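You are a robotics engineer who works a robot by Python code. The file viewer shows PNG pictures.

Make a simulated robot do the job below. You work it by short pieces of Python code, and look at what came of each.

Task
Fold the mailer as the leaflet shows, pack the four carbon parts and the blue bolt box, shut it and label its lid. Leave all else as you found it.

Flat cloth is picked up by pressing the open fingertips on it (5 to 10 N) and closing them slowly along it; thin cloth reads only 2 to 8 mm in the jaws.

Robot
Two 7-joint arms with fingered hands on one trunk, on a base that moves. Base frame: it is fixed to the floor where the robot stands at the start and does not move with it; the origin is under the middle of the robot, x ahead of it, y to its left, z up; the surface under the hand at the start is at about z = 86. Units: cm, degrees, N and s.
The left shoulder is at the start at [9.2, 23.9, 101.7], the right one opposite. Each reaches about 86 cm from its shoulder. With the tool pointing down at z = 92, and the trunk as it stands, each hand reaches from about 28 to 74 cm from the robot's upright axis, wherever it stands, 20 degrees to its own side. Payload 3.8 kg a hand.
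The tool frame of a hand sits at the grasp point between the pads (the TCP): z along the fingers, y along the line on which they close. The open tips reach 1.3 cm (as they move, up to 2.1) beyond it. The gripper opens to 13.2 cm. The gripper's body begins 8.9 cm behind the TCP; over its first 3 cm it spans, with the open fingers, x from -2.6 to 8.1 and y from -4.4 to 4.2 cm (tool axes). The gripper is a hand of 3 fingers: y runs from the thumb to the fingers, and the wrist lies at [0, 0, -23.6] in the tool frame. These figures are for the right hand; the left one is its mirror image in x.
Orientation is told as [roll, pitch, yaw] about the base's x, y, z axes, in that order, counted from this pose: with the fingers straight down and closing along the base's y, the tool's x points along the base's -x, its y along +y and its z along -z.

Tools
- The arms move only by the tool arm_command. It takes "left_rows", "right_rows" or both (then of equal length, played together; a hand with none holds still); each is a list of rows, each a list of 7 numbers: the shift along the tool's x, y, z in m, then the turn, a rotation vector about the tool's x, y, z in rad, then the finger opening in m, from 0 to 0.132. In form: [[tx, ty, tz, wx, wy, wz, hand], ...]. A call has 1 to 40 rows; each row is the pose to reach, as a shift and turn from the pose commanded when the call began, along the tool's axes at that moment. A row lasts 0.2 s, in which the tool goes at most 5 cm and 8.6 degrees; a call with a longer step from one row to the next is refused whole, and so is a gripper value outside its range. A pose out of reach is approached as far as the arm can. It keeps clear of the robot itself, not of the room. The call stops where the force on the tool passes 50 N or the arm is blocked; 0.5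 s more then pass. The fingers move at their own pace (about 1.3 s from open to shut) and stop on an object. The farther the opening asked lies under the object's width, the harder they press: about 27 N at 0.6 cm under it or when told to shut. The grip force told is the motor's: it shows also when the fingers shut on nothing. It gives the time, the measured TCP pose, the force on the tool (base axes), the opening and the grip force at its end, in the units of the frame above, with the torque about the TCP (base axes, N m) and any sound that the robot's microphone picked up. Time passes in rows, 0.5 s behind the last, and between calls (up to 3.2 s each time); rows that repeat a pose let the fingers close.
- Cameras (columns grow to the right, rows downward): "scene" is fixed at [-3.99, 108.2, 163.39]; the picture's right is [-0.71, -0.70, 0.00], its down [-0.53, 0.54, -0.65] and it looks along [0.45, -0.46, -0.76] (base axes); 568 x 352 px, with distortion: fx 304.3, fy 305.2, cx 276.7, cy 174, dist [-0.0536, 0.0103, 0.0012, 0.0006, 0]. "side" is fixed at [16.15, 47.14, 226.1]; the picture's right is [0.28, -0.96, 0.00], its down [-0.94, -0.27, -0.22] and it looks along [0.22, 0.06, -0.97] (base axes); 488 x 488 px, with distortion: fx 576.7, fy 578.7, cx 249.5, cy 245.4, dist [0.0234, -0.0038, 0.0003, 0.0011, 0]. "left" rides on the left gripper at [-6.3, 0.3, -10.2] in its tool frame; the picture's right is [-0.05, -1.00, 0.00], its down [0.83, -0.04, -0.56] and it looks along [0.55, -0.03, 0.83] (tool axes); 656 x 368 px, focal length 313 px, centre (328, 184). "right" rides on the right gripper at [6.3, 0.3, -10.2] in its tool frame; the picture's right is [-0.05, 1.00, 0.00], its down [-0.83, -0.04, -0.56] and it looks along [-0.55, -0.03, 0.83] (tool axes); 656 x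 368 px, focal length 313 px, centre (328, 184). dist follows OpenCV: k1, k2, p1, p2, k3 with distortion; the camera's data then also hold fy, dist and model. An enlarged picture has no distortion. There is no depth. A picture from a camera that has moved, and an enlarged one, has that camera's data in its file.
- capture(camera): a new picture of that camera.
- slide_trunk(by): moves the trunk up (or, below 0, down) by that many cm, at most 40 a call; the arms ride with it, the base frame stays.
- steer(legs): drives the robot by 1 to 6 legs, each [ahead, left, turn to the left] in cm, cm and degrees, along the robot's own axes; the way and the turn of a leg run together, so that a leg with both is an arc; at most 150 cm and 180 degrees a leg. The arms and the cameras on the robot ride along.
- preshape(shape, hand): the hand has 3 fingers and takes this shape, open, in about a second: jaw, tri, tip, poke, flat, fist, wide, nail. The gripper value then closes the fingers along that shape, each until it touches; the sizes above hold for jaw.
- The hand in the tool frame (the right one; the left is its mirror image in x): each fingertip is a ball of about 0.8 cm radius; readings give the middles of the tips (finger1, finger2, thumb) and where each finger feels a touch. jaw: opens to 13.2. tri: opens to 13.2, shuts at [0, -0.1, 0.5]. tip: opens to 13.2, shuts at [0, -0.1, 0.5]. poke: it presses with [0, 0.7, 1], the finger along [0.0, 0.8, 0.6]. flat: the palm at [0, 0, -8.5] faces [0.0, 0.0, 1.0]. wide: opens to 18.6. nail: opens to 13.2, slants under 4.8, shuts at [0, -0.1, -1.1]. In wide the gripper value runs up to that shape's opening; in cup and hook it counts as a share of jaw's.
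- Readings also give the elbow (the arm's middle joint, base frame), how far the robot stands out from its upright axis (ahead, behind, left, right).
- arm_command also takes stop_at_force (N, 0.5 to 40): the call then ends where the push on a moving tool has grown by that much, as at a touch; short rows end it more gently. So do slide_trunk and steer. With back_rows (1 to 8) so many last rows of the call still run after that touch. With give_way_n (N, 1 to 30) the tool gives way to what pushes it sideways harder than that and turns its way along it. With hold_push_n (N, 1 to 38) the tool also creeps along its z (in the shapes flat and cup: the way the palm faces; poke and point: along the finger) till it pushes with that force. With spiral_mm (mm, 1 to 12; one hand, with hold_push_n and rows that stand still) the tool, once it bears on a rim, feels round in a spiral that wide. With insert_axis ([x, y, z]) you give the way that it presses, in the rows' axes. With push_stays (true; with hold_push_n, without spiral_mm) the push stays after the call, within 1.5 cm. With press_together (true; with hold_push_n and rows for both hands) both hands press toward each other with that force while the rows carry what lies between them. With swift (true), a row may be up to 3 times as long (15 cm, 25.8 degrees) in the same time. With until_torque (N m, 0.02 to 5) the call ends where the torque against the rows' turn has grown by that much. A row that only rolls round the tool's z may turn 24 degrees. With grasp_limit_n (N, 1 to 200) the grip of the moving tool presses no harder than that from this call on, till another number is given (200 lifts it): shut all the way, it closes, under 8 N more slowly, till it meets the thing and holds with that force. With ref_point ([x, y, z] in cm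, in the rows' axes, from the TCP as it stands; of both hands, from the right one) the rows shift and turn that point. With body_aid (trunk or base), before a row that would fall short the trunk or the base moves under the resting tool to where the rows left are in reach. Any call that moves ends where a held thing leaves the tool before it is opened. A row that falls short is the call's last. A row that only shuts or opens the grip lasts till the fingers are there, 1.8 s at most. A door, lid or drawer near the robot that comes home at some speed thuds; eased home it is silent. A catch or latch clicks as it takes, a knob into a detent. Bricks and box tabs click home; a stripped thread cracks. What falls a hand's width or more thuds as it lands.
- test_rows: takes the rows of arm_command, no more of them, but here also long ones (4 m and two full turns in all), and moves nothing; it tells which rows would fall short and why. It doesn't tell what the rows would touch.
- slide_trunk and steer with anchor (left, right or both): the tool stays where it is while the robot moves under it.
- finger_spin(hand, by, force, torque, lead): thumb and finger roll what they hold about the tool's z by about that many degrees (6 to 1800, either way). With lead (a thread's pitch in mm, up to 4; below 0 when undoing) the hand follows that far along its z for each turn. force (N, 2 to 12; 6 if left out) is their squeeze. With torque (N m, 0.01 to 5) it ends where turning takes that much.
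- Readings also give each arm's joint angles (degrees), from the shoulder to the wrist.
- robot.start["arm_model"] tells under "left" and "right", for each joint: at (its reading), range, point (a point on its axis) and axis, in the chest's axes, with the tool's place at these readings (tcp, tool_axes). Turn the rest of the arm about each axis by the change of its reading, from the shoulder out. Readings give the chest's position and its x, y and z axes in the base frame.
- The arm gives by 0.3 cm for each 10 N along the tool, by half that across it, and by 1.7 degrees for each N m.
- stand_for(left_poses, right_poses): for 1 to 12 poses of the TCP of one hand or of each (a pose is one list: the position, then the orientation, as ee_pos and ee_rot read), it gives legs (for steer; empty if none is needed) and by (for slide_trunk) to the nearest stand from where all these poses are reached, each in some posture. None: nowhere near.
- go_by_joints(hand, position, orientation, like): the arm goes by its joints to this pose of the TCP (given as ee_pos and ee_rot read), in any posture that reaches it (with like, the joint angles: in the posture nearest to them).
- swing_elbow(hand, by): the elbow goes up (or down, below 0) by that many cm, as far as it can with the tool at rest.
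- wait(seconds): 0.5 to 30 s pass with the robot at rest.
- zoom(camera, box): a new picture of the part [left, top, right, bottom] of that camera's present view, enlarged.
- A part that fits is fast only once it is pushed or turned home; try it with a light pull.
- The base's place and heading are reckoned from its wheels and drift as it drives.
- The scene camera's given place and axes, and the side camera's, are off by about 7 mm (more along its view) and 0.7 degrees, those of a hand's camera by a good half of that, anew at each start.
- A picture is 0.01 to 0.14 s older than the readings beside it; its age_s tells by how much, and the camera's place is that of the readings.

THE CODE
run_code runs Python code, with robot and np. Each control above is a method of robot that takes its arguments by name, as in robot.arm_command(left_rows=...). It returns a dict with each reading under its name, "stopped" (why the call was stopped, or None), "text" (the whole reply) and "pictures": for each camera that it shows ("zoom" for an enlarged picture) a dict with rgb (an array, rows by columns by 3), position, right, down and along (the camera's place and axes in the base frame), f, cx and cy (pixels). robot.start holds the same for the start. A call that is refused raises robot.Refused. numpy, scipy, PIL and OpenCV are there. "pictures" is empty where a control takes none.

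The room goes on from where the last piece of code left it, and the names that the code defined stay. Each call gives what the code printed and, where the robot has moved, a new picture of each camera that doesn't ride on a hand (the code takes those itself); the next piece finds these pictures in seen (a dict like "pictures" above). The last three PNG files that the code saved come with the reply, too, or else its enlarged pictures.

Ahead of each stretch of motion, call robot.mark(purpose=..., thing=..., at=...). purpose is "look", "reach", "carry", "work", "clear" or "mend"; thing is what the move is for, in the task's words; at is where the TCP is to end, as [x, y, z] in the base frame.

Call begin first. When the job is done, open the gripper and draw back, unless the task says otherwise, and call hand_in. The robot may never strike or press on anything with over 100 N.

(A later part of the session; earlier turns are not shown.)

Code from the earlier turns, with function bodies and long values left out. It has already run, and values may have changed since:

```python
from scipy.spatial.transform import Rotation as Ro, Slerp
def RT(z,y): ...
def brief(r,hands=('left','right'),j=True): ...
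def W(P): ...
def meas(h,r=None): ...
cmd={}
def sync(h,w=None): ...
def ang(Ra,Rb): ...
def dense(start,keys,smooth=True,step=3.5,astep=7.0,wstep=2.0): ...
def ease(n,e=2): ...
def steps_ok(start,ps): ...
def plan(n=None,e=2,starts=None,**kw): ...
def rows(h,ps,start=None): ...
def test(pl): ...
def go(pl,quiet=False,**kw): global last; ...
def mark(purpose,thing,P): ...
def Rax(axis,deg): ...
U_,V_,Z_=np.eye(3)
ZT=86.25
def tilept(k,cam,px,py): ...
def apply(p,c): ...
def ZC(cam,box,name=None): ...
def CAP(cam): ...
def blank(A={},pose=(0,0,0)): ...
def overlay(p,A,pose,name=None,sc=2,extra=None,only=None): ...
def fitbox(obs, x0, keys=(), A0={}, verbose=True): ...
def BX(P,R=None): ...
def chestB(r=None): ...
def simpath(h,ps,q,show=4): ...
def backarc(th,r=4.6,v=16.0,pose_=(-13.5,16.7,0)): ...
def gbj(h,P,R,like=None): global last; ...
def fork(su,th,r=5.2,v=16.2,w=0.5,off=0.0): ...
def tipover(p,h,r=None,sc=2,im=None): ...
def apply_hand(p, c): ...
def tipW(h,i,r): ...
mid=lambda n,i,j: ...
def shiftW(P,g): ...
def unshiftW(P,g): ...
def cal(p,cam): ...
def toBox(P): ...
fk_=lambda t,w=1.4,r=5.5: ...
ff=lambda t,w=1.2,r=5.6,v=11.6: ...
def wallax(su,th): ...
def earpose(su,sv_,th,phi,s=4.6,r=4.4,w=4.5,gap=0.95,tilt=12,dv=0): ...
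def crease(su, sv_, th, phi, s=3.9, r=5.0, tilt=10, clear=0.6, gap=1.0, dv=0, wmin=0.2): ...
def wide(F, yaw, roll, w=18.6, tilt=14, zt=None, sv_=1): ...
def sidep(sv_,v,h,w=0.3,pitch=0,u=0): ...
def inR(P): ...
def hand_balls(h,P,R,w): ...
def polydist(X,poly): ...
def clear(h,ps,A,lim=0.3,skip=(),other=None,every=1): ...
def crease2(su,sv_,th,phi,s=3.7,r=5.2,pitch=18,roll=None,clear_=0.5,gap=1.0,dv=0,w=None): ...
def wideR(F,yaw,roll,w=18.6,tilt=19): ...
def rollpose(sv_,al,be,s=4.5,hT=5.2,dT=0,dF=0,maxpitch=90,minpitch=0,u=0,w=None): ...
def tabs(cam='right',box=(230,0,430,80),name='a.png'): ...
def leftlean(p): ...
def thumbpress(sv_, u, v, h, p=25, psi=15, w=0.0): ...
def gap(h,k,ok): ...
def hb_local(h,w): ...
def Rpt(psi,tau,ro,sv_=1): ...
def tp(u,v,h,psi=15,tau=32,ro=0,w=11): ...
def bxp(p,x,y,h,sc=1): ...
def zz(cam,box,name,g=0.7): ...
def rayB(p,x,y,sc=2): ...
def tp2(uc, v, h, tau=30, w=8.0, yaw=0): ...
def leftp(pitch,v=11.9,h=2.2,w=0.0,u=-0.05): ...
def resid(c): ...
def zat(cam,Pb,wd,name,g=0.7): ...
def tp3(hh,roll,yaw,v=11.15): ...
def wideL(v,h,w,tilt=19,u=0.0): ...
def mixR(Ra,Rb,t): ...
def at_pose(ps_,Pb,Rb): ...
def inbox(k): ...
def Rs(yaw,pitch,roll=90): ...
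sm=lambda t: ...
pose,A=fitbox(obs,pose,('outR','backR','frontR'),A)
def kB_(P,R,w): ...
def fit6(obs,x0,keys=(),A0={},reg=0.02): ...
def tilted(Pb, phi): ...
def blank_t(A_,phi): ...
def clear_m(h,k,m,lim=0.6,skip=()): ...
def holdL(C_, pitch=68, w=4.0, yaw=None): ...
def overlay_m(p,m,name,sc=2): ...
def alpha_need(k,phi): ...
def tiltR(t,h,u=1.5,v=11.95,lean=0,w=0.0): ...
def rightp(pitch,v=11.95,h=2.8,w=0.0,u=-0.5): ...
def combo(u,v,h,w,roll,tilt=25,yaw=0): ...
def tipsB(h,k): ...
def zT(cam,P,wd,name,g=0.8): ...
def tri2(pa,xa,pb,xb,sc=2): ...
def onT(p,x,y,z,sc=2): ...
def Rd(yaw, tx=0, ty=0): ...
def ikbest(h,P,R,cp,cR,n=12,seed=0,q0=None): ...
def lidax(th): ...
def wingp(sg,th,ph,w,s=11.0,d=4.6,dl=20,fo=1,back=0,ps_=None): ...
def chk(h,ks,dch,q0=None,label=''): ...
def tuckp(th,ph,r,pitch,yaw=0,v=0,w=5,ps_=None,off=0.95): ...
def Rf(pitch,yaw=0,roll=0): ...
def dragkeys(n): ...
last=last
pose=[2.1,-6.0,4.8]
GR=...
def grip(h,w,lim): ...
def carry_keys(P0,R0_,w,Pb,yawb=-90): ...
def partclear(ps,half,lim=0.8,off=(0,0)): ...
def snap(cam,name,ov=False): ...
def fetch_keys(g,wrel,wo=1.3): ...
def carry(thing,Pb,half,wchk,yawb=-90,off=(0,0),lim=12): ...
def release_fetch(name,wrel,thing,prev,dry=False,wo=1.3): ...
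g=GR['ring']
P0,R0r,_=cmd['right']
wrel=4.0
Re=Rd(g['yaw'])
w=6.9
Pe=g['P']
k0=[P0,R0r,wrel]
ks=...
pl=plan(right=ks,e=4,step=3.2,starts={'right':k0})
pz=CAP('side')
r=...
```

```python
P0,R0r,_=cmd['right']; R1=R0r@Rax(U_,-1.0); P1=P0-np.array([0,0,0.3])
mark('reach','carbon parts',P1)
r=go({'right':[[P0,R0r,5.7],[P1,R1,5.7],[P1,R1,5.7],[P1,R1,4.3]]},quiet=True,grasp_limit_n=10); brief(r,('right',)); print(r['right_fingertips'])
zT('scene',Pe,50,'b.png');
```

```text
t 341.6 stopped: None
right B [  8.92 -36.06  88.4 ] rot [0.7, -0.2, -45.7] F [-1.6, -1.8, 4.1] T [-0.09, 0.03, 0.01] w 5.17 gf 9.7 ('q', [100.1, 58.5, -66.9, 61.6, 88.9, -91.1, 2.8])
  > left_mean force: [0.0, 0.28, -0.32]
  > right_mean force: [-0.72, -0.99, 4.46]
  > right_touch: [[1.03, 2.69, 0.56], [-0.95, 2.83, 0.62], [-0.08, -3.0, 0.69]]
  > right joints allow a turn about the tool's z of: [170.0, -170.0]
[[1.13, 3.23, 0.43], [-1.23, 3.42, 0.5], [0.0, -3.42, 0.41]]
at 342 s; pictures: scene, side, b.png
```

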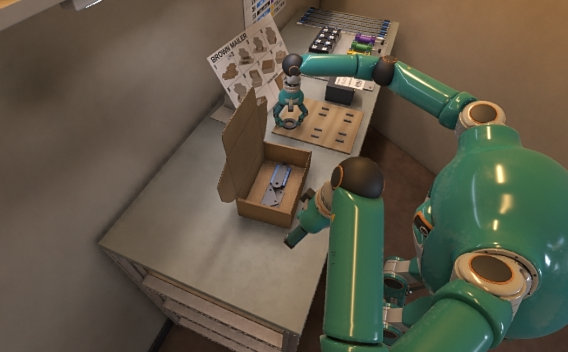

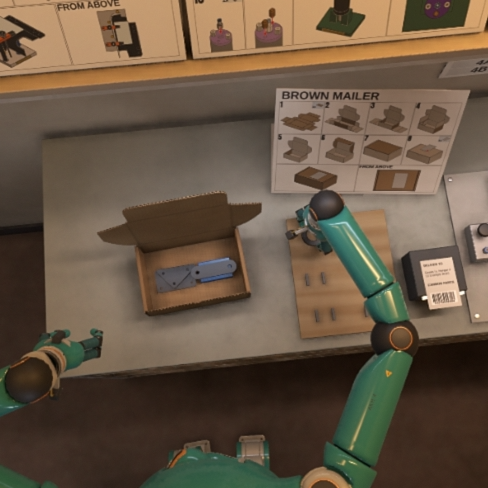

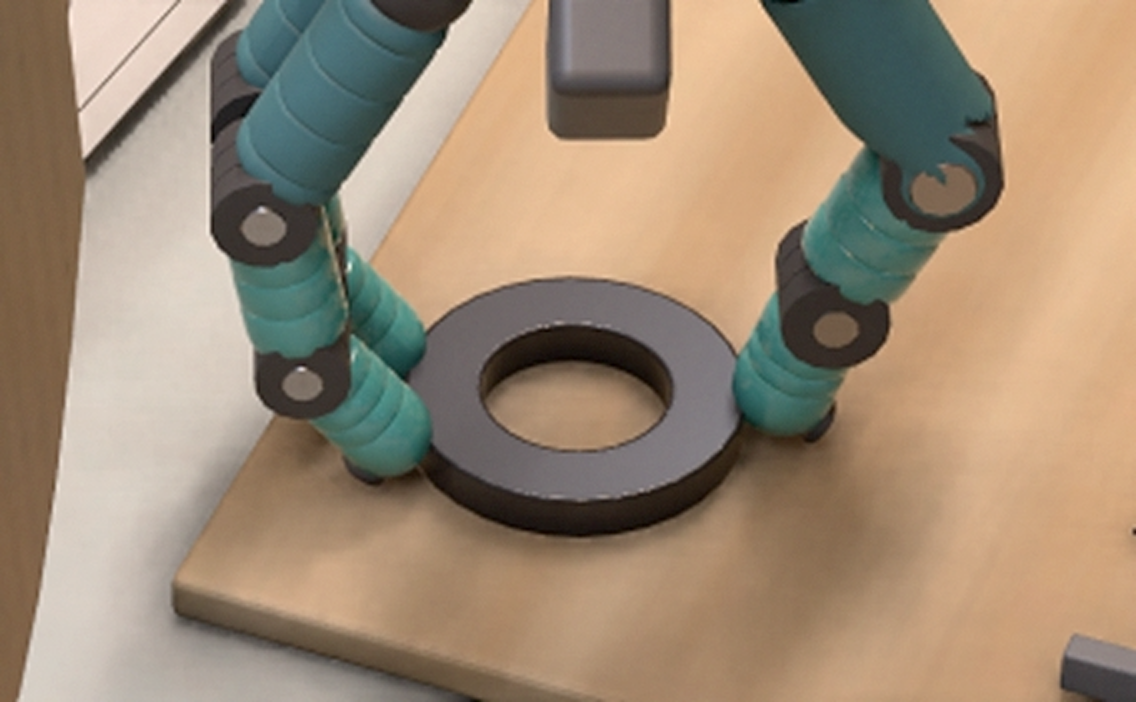

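```python
P0,R0r,w=cmd['right']; Pe=BX((0.55,4.95,2.92)); Re=Rd(-90+pose[2]); zc=ZT+12.0
ks=[[P0+[0,0,2.5],R0r,w],[np.array([7.4,-34.6,ZT+8.5]),R0r,w],[np.array([3.4,-28,ZT+11.3]),mixR(R0r,Re,0.4),w],[np.array([2.4,-19,zc]),mixR(R0r,Re,0.85),w],[np.array([2.2,-6,zc]),Re,w],
    [np.array([Pe[0],Pe[1]-0.7,zc-2.2]),Re,w],[Pe+[0,0,3.5],Re,w],[Pe+[0,0,1],Re,w],[Pe,Re,w]]
pl=plan(right=ks,e=4,step=3.0); print(len(pl['right'])); clear('right',[[k[0],k[1],6.2] for k in pl['right']],A,lim=0.8,other=cmd['left'],skip=('base',)); print(partclear(pl['right'],(2.9,2.9)))
mark('carry','carbon parts',Pe); r=go(pl,quiet=True,grasp_limit_n=10); brief(r,('right',)); print(toBox(meas('right')[0]))
snap('right','a.png',True); zat('scene',(0,3,3),90,'b.png');
```

```text
21
(np.float64(2.79), 'inR', 9)
t 346.1 stopped: None
right B [ 2.27 -0.84 89.09] rot [0.1, -0.2, -62.7] F [0.2, 0.1, -0.4] T [-0.03, -0.01, -0.01] w 5.07 gf 10.1 ('q', [112.3, 22.7, -71.2, 60.1, 88.0, -92.5, 55.8])
  > right_touch: [[0.99, 2.84, 0.67], [-1.05, 2.77, 0.7], [-0.1, -2.8, 0.68]]
  > right joints allow a turn about the tool's z of: [110.0, -220.0]
[0.6  5.13 2.84]
at 346 s; pictures: scene, side, a.png, b.png
```

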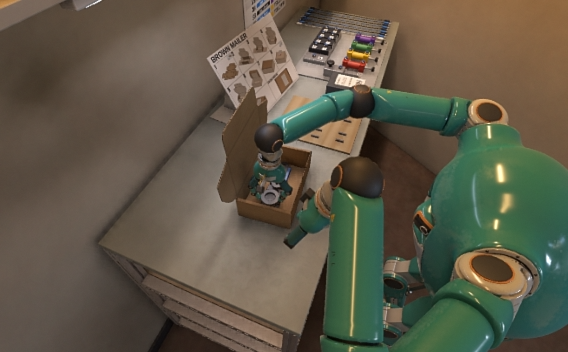

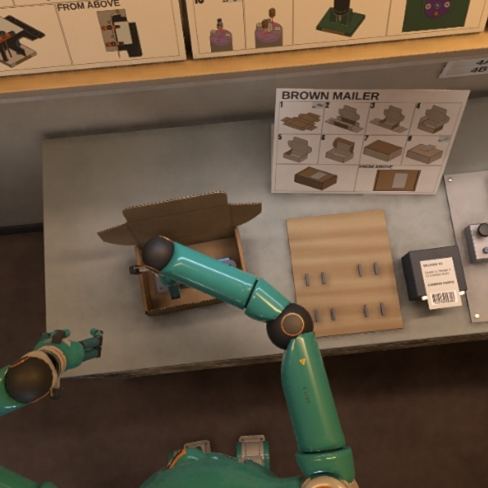

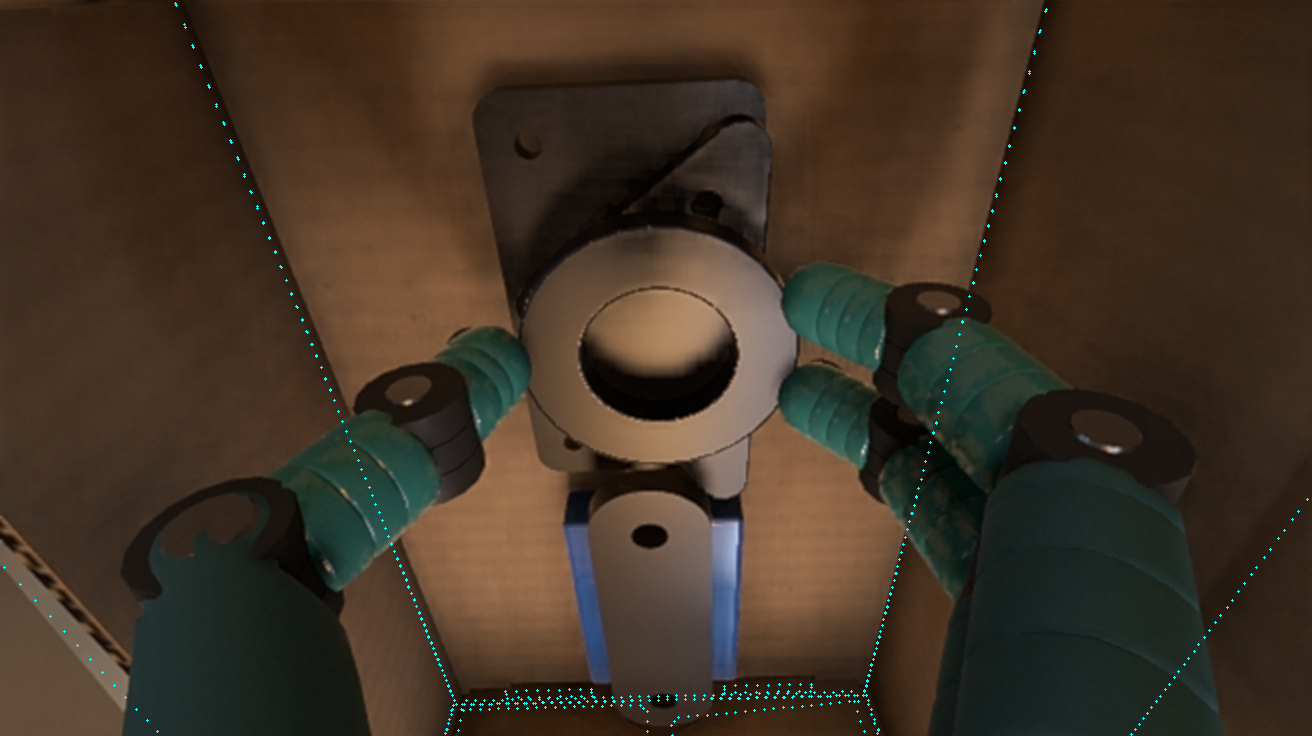

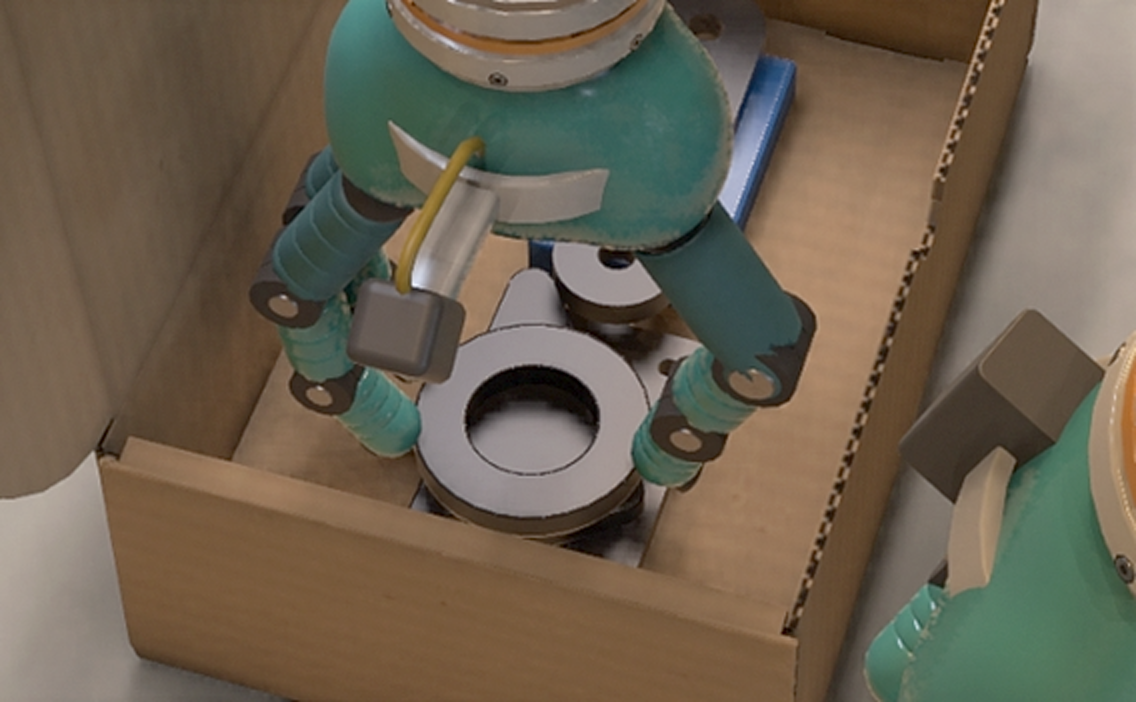

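```python
def lidframe(Aq,ps_=None):
    m=blank(Aq,ps_ if ps_ is not None else pose); L=m['lid']
    H=(L[0]+L[3])/2; es=(L[1]-L[0])/np.linalg.norm(L[1]-L[0]); vv=(L[0]-L[3])/np.linalg.norm(L[0]-L[3]); ed=np.cross(es,vv)
    return H,es,ed,vv
def Aof(th,phw=0,pht=0,back=None):
    b=back if back is not None else float(np.interp(th,[60,93.5],[89.5,A['back']]))
    return dict(A,back=b,lid=180-th-b,wingL=phw,wingR=phw,tuck=pht)
def wingk(sg,th,ph,w,s=10.8,d=4.4,dl=10,gam=0,back=0,n=0,Aq=None):
    H,es,ed,vv=lidframe(Aq or Aof(th)); p=np.radians(ph); ew=sg*vv*np.cos(p)+ed*np.sin(p); nw=sg*vv*np.sin(p)-ed*np.cos(p)
    z=-(es*np.cos(np.radians(dl))+ew*np.sin(np.radians(dl))); z=z*np.cos(np.radians(gam))+nw*np.sin(np.radians(gam)); R=RT(z,-nw)
    return [H+s*es+sg*11.15*vv+d*ew+n*nw-R@np.array([0,-0.05,0.4+back]),R,w]
print(lidframe(Aof(93.5)),lidframe(Aof(45)))
cp0,cR0=chestB()
for h,sg in (('right',-1),('left',1)):
  for gam in (8,14):
    ks=[wingk(sg,93.5,0,3.5,12.5,8.8,gam=gam),wingk(sg,93.5,0,0,gam=gam),wingk(sg,92,30,0,gam=gam*.7),wingk(sg,91,60,0,gam=gam*.35),wingk(sg,90,98,0),wingk(sg,65,96,0),wingk(sg,45,94,0),wingk(sg,45,90,3,back=4)]
    chk(h,ks,(0,0,0),q0=np.array([120,53,-70,62,109,-95,-143.]),label='gam %d'%gam)
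```

```text
(array([10.39, -5.3 , 93.99]), array([0.06, 0.01, 1.  ]), array([-0.99, -0.08,  0.06]), array([-0.08,  1.  ,  0.  ])) (array([ 9.99, -5.34, 94.  ]), array([-0.7 , -0.06,  0.71]), array([-0.7 , -0.06, -0.71]), array([-0.08,  1.  ,  0.  ]))
gam 8 right 
     [ 125.   43.  -74.   32.  102. -100. -165.] e0.0 elb [-17. -35. 121.]
     [ 123.   42.  -74.   39.  103.  -97. -158.] e0.0 elb [-17. -34. 120.]
     [ 125.   50.  -79.   59.  104.  -92. -117.] e0.0 elb [-18. -38. 122.]
     [127.  51. -82.  68. 104. -90. -80.] e0.0 elb [-19. -39. 123.]
     [130.  48. -84.  70. 102. -91. -37.] e0.0 elb [-18. -37. 124.]
     [122.  64. -79. 113.  74. -79.  -9.] e0.0 elb [-21. -46. 122.]
     [112.  66. -82. 134.  39. -82.  10.] e0.0 elb [-22. -48. 117.]
     [116.  70. -81. 141.  44. -85.   8.] e0.0 elb [-23. -49. 119.]
gam 14 right 
     [ 122.   51.  -72.   49.  102.  -93. -156.] e0.0 elb [-18. -39. 121.]
     [ 121.   49.  -73.   54.  101.  -90. -150.] e0.0 elb [-18. -38. 120.]
     [ 125.   52.  -79.   66.  101.  -89. -113.] e0.0 elb [-19. -39. 122.]
     [128.  51. -83.  69. 102. -90. -79.] e0.0 elb [-19. -39. 123.]
     [130.  48. -84.  70. 102. -91. -37.] e0.0 elb [-18. -37. 124.]
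     [122.  64. -79. 113.  74. -79.  -9.] e0.0 elb [-21. -46. 122.]
     [112.  66. -82. 134.  39. -82.  10.] e0.0 elb [-22. -48. 117.]
     [116.  70. -81. 141.  44. -85.   8.] e0.0 elb [-23. -49. 119.]
gam 8 left 
     [ 124.   57.  -76.   58.  107.  -95. -142.] e0.0 elb [-19.  31. 122.]
     [ 123.   52.  -76.   59.  106.  -93. -138.] e0.0 elb [-18.  29. 121.]
     [ 126.   56.  -80.   72.  105.  -90. -100.] e0.0 elb [-19.  30. 123.]
     [129.  55. -83.  77. 104. -90. -65.] e0.0 elb [-19.  29. 124.]
     [131.  50. -86.  76. 103. -91. -23.] e0.0 elb [-18.  26. 125.]
     [128.  60. -84. 115.  75. -84.   6.] e0.0 elb [-20.  32. 124.]
     [126.  57. -95. 134.  46. -91.  29.] e0.0 elb [-19.  31. 122.]
     [132.  58. -95. 140.  51. -93.  29.] e0.0 elb [-20.  31. 125.]
gam 14 left 
     [ 122.   61.  -75.   68.  103.  -90. -137.] e0.0 elb [-20.  33. 122.]
     [ 122.   57.  -75.   69.  102.  -88. -132.] e0.0 elb [-19.  31. 121.]
     [126.  57. -81.  76. 101. -89. -96.] e0.0 elb [-19.  31. 123.]
     [129.  55. -84.  77. 103. -90. -63.] e0.0 elb [-19.  29. 124.]
     [131.  50. -86.  76. 103. -91. -23.] e0.0 elb [-18.  26. 125.]
     [128.  60. -84. 115.  75. -84.   6.] e0.0 elb [-20.  32. 124.]
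     [126.  57. -95. 134.  46. -91.  29.] e0.0 elb [-19.  31. 122.]
     [132.  58. -95. 140.  51. -93.  29.] e0.0 elb [-20.  31. 125.]
at 346 s; pictures: none, as the robot has not moved
```

```python
GAM=12
preR=wingk(-1,93.5,0,3.5,12.5,9.0,gam=GAM); preL=wingk(1,93.5,0,3.5,12.5,9.0,gam=GAM)
Tl=preR[1]@Rd(90+pose[2]).T; tv=Ro.from_matrix(Tl).as_rotvec(); print(np.degrees(tv))
def Rr_(yaw,t): return Ro.from_rotvec(tv*t).as_matrix()@Rd(yaw+pose[2])
P0,R0r,w=cmd['right']; wrel=6.1; k0=[P0,R0r,wrel]
ksR=[[P0+[0,0,2.2],R0r,wrel],[BX((0.3,3.8,10.5)),Rr_(-72,0),5.5],[BX((-0.5,-3,16)),Rr_(-20,0.25),3.5],[BX((0,-12,19.5)),Rr_(35,0.6),3.5],[BX((3.5,-19.3,20.4)),Rr_(75,0.92),3.5],preR]
PL,RL0,_=cmd['left']
ksL=[[(PL+preL[0])/2+np.array([-1,1.5,0]),mixR(RL0,preL[1],0.6),3.5],preL]
plR=plan(right=ksR,e=3,astep=8,starts={'right':k0}); n=len(plR['right'])
plL=plan(left=ksL,e=4,n=n-6); 
pl={'right':plR['right'],'left':[list(cmd['left'])]*6+plL['left']}
print(n,len(pl['left']),ang(RL0,preL[1]))
clear('right',pl['right'],A,lim=0.9,other=pl['left'],skip=('base',)); clear('left',pl['left'],A,lim=1.0)
simpath('right',pl['right'],np.array(last['right_joint angles']),5); simpath('left',pl['left'],np.array(last['left_joint angles']),7)
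r=test(pl)
```

```text
[10.59 -7.62 -1.35]
27 27 68.95056379316982
0 [ 2.2 -1.  90.1] [119.  24. -82.  59.  99. -87.  55.] 0.0 elbow [-15. -25. 115.]
5 [ 2.  -3.3 98.5] [127.  30. -84.  62. 107. -91.  24.] 0.0 elbow [-16. -27. 120.]
10 [  1.9  -8.8 102.1] [128.  41. -83.  72. 109. -91. -15.] 0.0 elbow [-17. -33. 123.]
15 [  2.5 -14.9 104.9] [129.  52. -81.  77. 109. -91. -57.] 0.0 elbow [-19. -39. 124.]
20 [  4.5 -22.1 106.3] [ 126.   61.  -79.   76.  109.  -91. -104.] 0.0 elbow [-21. -44. 123.]
25 [ 11.9 -25.4 106.8] [ 123.   51.  -74.   49.  103.  -95. -155.] 0.0 elbow [-18. -39. 121.]
26 [ 12.7 -25.4 106.8] [ 123.   49.  -73.   44.  102.  -95. -159.] 0.0 elbow [-18. -38. 121.]
0 [-11.9  17.1 108.1] [116.  92. -57. 129. 105. -90. -37.] 0.0 elbow [-33.  45. 122.]
7 [-11.6  17.2 108. ] [120.  93. -61. 128. 105. -88. -41.] 0.0 elbow [-33.  45. 122.]
14 [ -6.1  17.5 107.7] [120.  88. -67. 114. 106. -86. -76.] 0.0 elbow [-30.  44. 122.]
21 [  3.6  16.5 107.1] [ 122.   73.  -74.   86.  106.  -89. -118.] 0.0 elbow [-24.  38. 122.]
26 [  9.4  14.9 106.8] [ 123.   60.  -76.   65.  104.  -92. -139.] 0.0 elbow [-20.  32. 122.]
27 rows: every row is in reach
left fingertips at the last pose, as now bent (base frame): [[33.3, 88.5, 105.6], [34.4, 86.4, 106.2], [38.8, 90.2, 106.9]]
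right fingertips at the last pose, as now bent (base frame): [[52.2, 50.5, 105.7], [51.0, 52.6, 106.1], [57.6, 54.4, 107.0]]
at 346 s; pictures: scene, side
```

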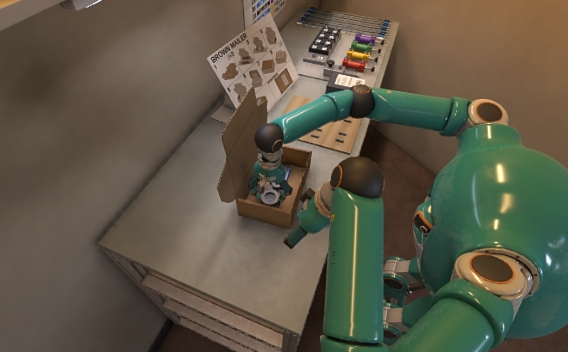

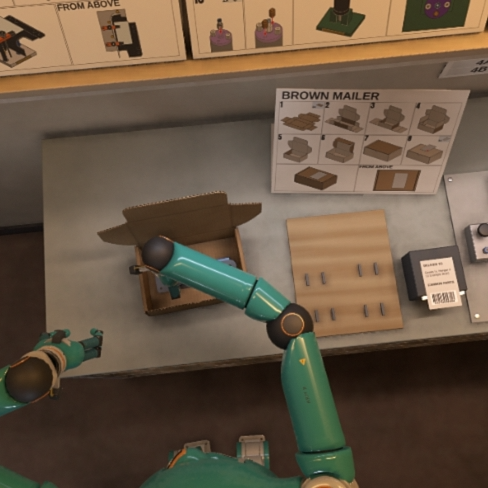

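```python
mark('clear','carbon parts',P0); r=go({'right':[k0]},quiet=True); print(r['right_gripper_width'],r.get('right_touch'))
mark('reach','mailer',preR[0]); r=go(pl)
for h in ('left','right'): print(h,'off',meas(h)[0]-cmd[h][0],ang(meas(h)[1],cmd[h][1]))
pR2=snap('right','a.png',True); pL2=snap('left','b.png',True); pD=zat('side',(2,0,8),200,'c.png')
```

```text
6.0 None
t 353.1 stopped: None
left B [  9.34  14.8  106.71] rot [-8.3, 10.1, 117.5] F [-0.5, -0.3, -0.2] T [0.01, 0.01, 0.0] w 3.61 gf 0.0 ('q', [109.7, 54.3, -47.2, 65.0, 85.8, -104.5, -137.8])
right B [ 12.61 -25.37 106.93] rot [-8.2, -10.0, 116.4] F [-0.3, -0.3, 0.0] T [0.0, -0.05, 0.01] w 3.52 gf 0.1 ('q', [117.6, 46.8, -56.5, 44.1, 89.0, -101.5, -158.5])
  > left joints allow a turn about the tool's z of: [30.0, -310.0]
  > right joints allow a turn about the tool's z of: [330.0, -10.0]
left off [-0.02 -0.1  -0.13] 0.26650302332666176
right off [-0.12  0.02  0.09] 0.2434108354370755
at 353 s; pictures: scene, side, a.png, b.png, c.png
```

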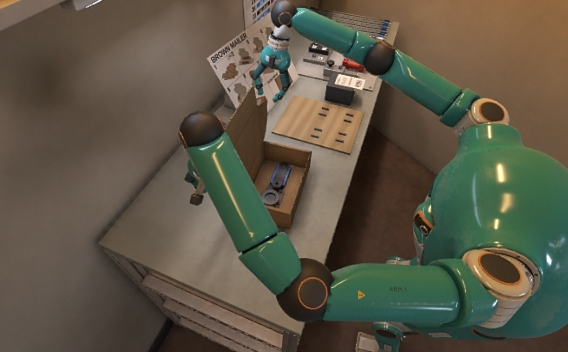

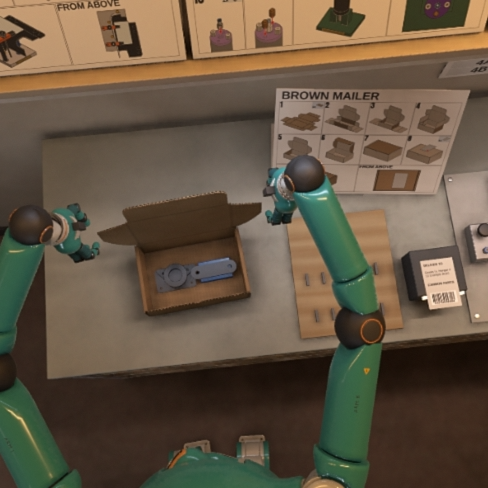

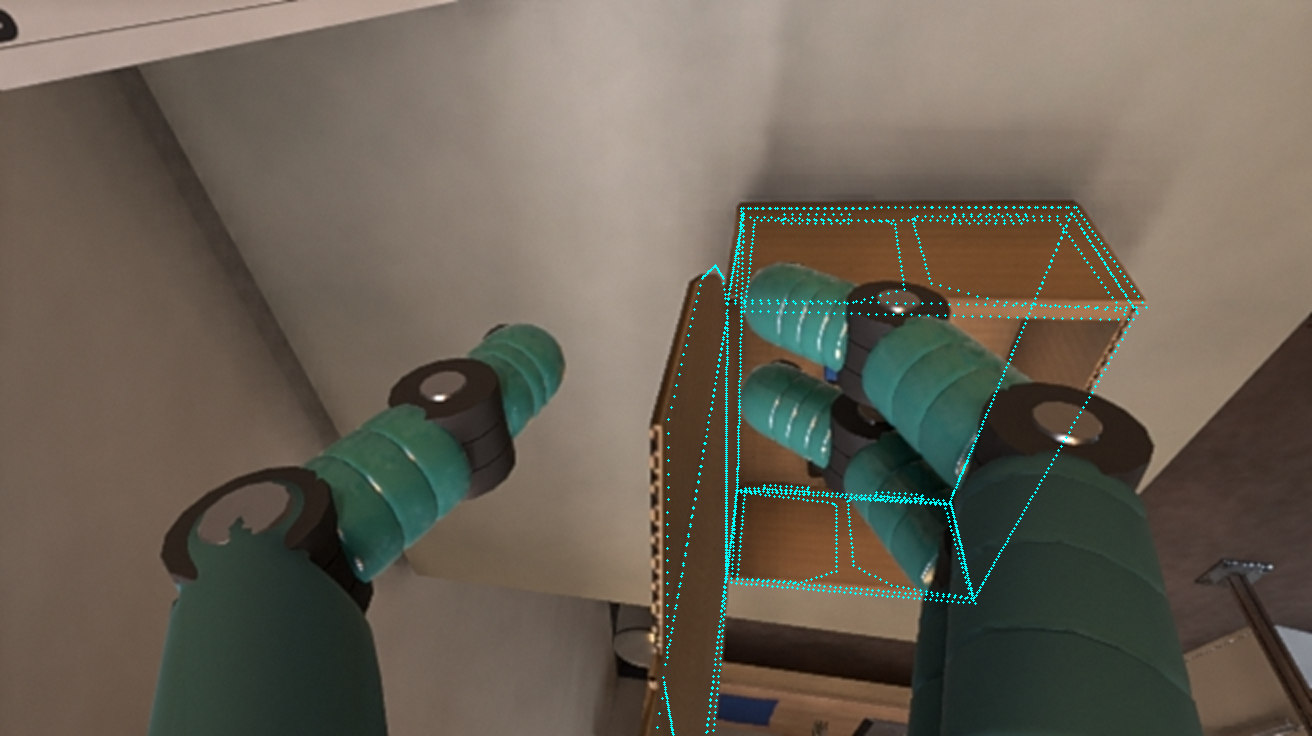

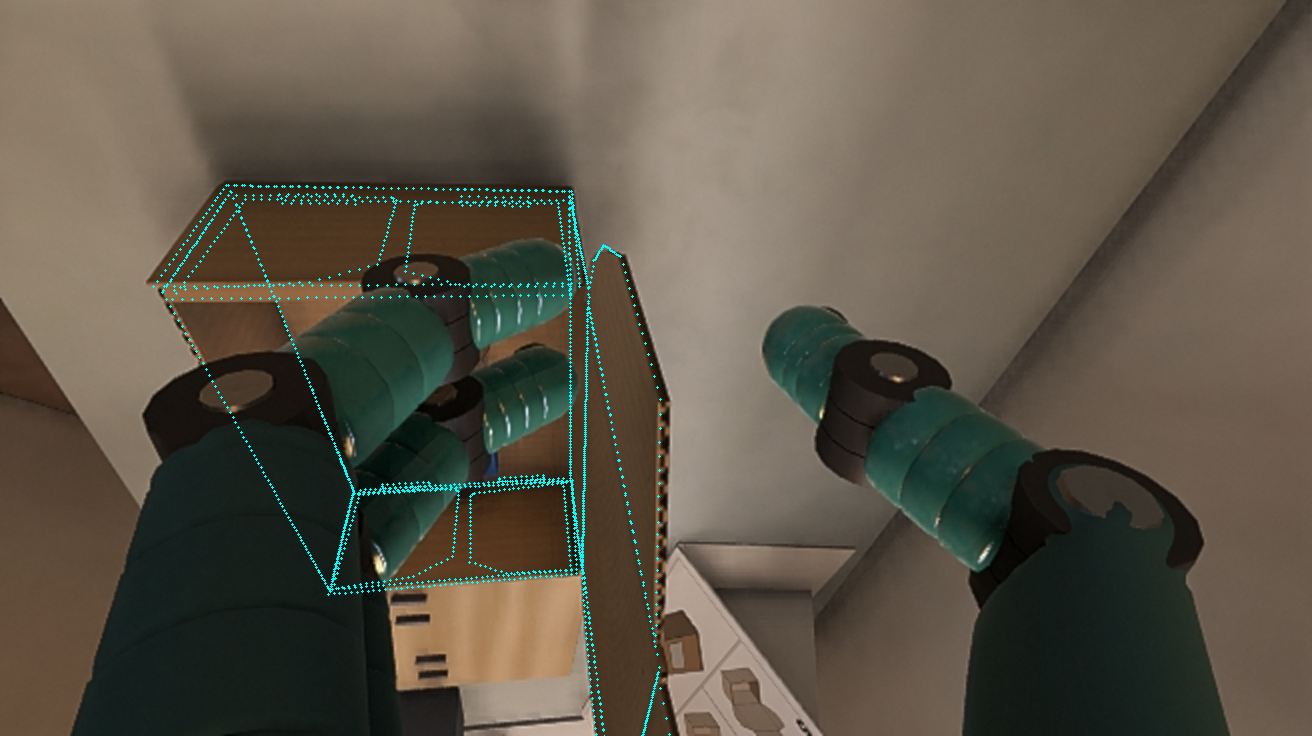

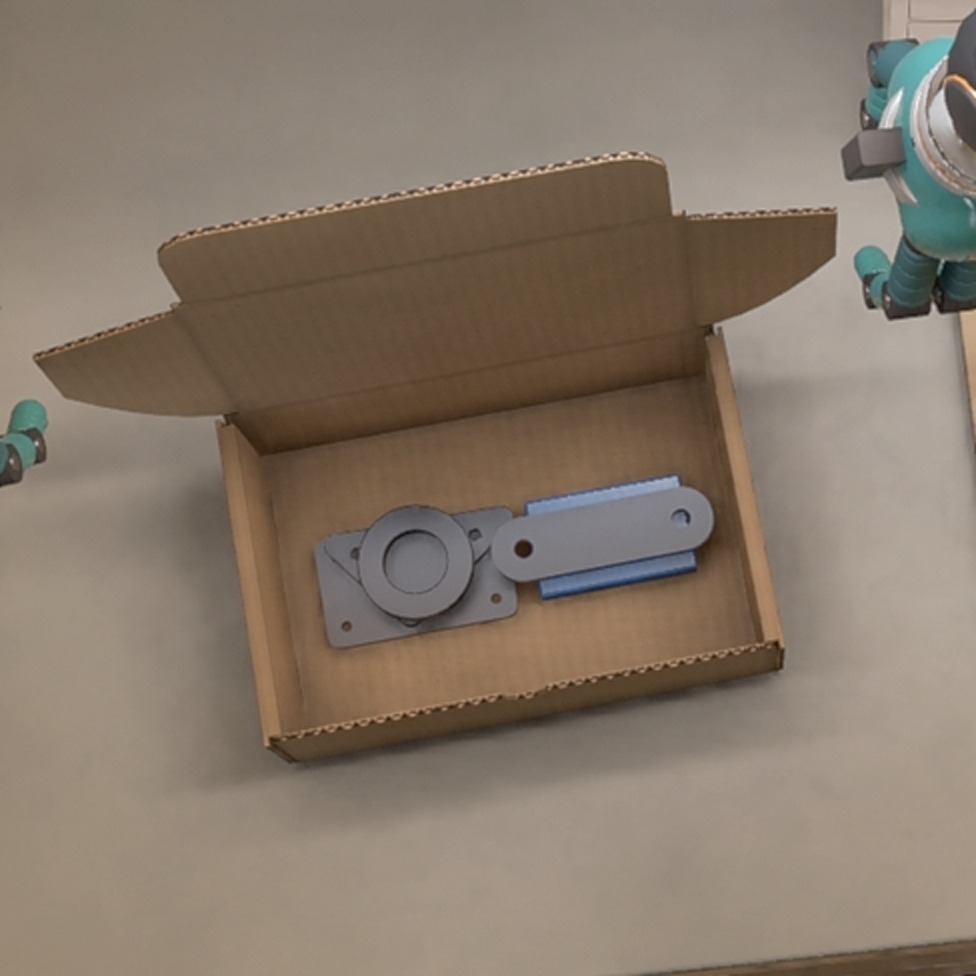

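```python
kR=wingk(-1,93.5,0,3.2,gam=GAM,n=0.1); kL=wingk(1,93.5,0,3.2,gam=GAM)
pl=plan(left=[kL],right=[kR],step=1.8,e=2)
clear('right',pl['right'],A,lim=0.7); clear('left',pl['left'],A,lim=0.7)
for h,k in (('left',kL),('right',kR)): pl[h].append([k[0],k[1],0])
mark('reach','mailer',kR[0]); r=go(pl,grasp_limit_n=15); print(r['left_fingertips'],r['right_fingertips'])
pR2=snap('right','a.png',True); pL2=snap('left','b.png',True); pD=zat('side',(2,0,8),200,'c.png')
```

```text
t 357.3 stopped: None
left B [  9.59  10.19 105.2 ] rot [-8.3, 10.2, 117.5] F [1.3, -1.3, 0.4] T [-0.07, 0.01, -0.01] w 0.01 gf 14.9 ('q', [109.5, 49.5, -47.9, 65.7, 84.2, -102.8, -133.4])
right B [ 12.29 -20.8  105.14] rot [-8.2, -10.0, 116.3] F [-0.6, 0.6, 0.3] T [-0.04, 0.0, -0.03] w 0.13 gf 15.7 ('q', [116.0, 43.8, -55.9, 48.5, 88.2, -99.6, -152.1])
  > left_touch: [[-1.24, 0.21, 0.66], [1.15, 0.18, 0.63], [-0.02, -0.11, 0.37]]
  > right_touch: [[1.14, 0.0, 0.62], [-1.15, 0.17, 0.61], [0.0, -0.29, 0.21]]
  > left joints allow a turn about the tool's z of: [30.0, -310.0]
  > right joints allow a turn about the tool's z of: [320.0, -20.0]
[[-1.27, 0.77, 0.49], [1.2, 0.85, 0.51], [-0.05, -0.79, 0.42]] [[1.18, 0.55, 0.52], [-1.22, 0.73, 0.36], [0.02, -0.94, 0.34]]
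at 357 s; pictures: scene, side, a.png, b.png, c.png
```

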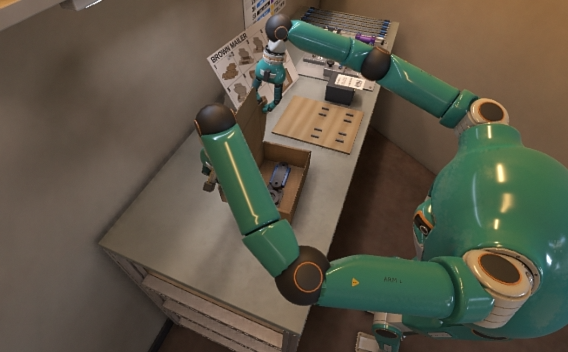

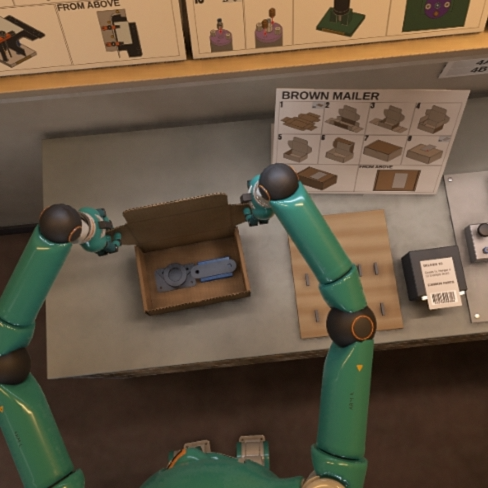

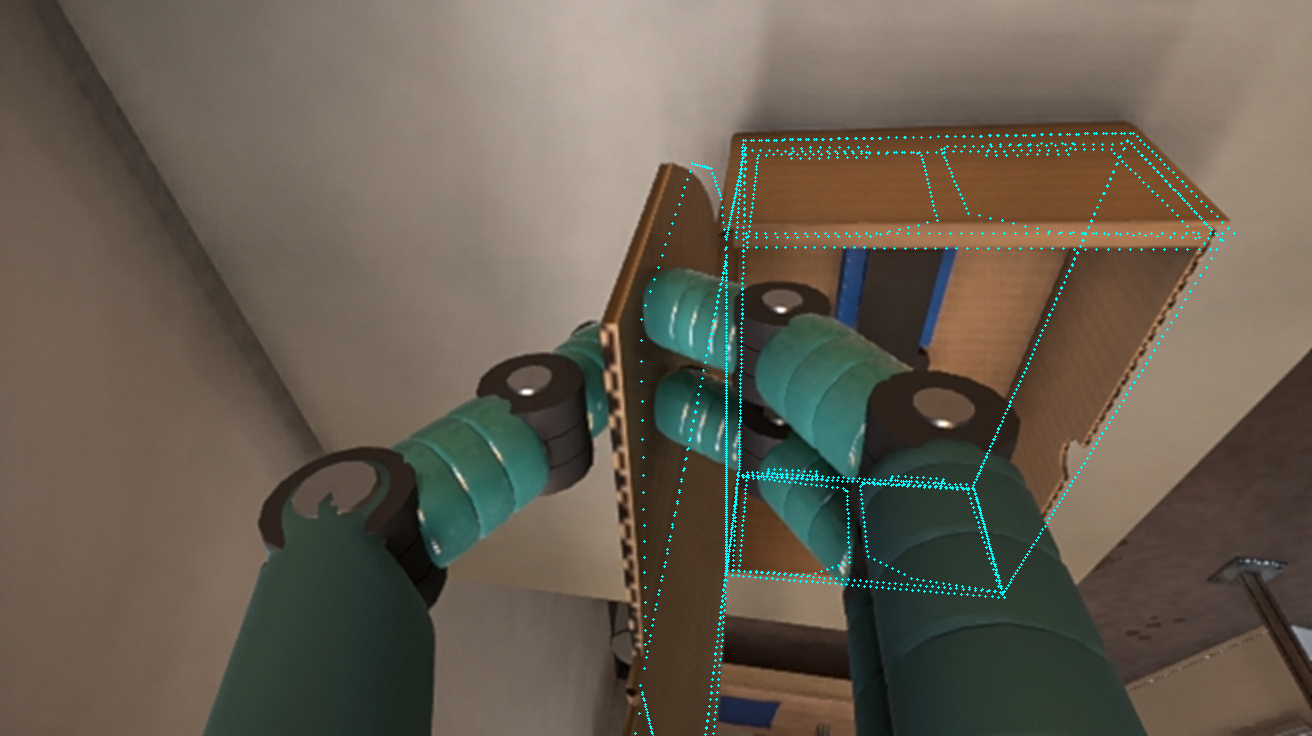

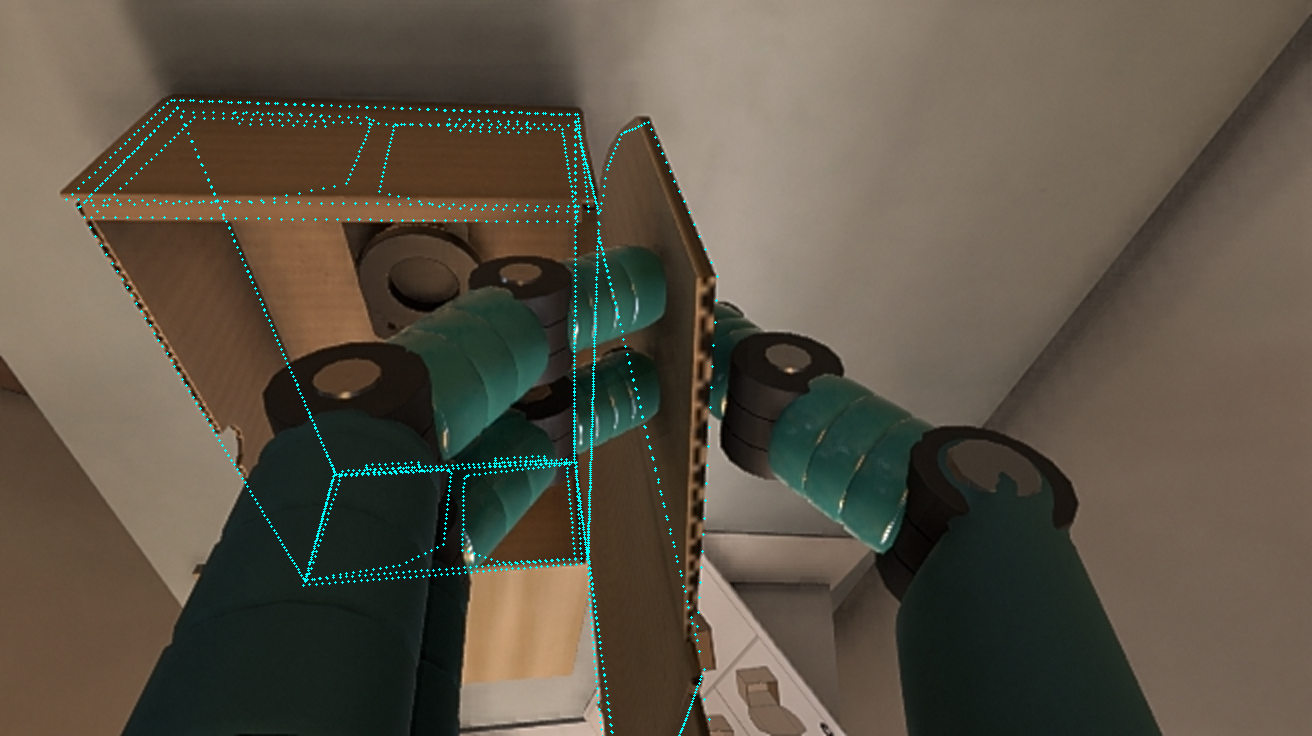

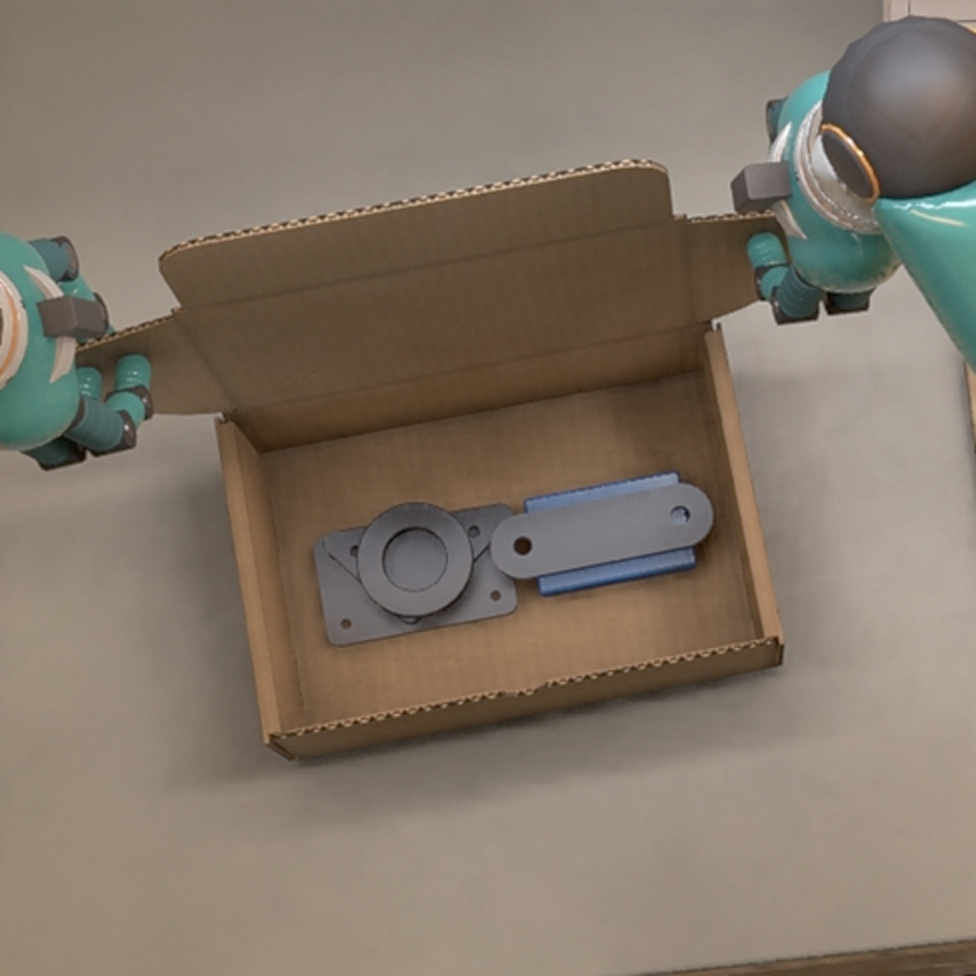

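```python
pose=[2.2,-6.0,4.9]
ts=ease(17,2)
pl={h:[wingk(sg,93.5-3*t,98*t,0,gam=GAM*(1-t),n=(0.1*(1-t) if sg<0 else 0)) for t in ts] for h,sg in (('left',1),('right',-1))}
# start exactly from where the hands are, and blend the small offset out
for h,sg in (('left',1),('right',-1)):
    d0=cmd[h][0]-wingk(sg,93.5,0,0,gam=GAM,n=(0.1 if sg<0 else 0))[0]
    for k,t in zip(pl[h],ts): k[0]=k[0]+d0*(1-t)
    print(h,d0,steps_ok(cmd[h],pl[h]))
As=[Aof(93.5-3*t,98*t) for t in ts]
clear('right',pl['right'],As,lim=0.7,skip=('wingR',),other=pl['left']); clear('left',pl['left'],As,lim=0.7,skip=('wingL',))
r=test(pl)
if 'every row is in reach' in r['text']:
    mark('work','mailer',pl['right'][-1][0]); r=go(pl,grasp_limit_n=15); print(r['left_fingertips'],r['right_fingertips'])
    Aq=As[-1]
    pR2=CAP('right'); overlay(pR2,Aq,pose,'a.png'); pL2=CAP('left'); overlay(pL2,Aq,pose,'b.png'); pD=zat('side',(2,0,8),200,'c.png')
```

```text
left [-0.07 -0.01  0.  ] True
right [-0.13 -0.02  0.  ] True
17 rows: every row is in reach
left fingertips at the last pose, as now bent (base frame): [[35.7, 76.6, 104.5], [37.7, 78.0, 104.9], [35.8, 78.6, 104.8]]
right fingertips at the last pose, as now bent (base frame): [[44.6, 59.4, 104.5], [46.7, 60.4, 105.0], [46.1, 58.5, 104.9]]
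t 361.1 stopped: None
left B [  5.15   5.   105.31] rot [0.0, 9.4, -144.8] F [-0.6, 3.2, -0.7] T [0.01, 0.06, 0.05] w 0.01 gf 15.5 ('q', [118.8, 46.7, -64.3, 74.5, 89.2, -103.3, -22.5])
right B [  7.12 -16.16 105.27] rot [-0.2, -9.1, 19.2] F [0.8, -2.5, 0.0] T [-0.03, 0.03, -0.04] w 0.1 gf 15.0 ('q', [117.0, 43.4, -59.6, 68.0, 85.0, -104.4, -37.6])
  > left_touch: [[-1.22, 0.21, 0.43], [1.08, 0.16, 0.54], [-0.04, -0.13, 0.33]]
  > right_touch: [[1.13, -0.1, 0.5], [-1.17, 0.13, 0.41], [0.0, -0.32, 0.29]]
  > left joints allow a turn about the tool's z of: [150.0, -190.0]
  > right joints allow a turn about the tool's z of: [210.0, -130.0]
[[-1.27, 0.77, 0.49], [1.16, 0.7, 0.52], [-0.05, -0.79, 0.42]] [[1.18, 0.55, 0.52], [-1.27, 0.61, 0.54], [0.02, -0.94, 0.34]]
at 361 s; pictures: scene, side, a.png, b.png, c.png
```

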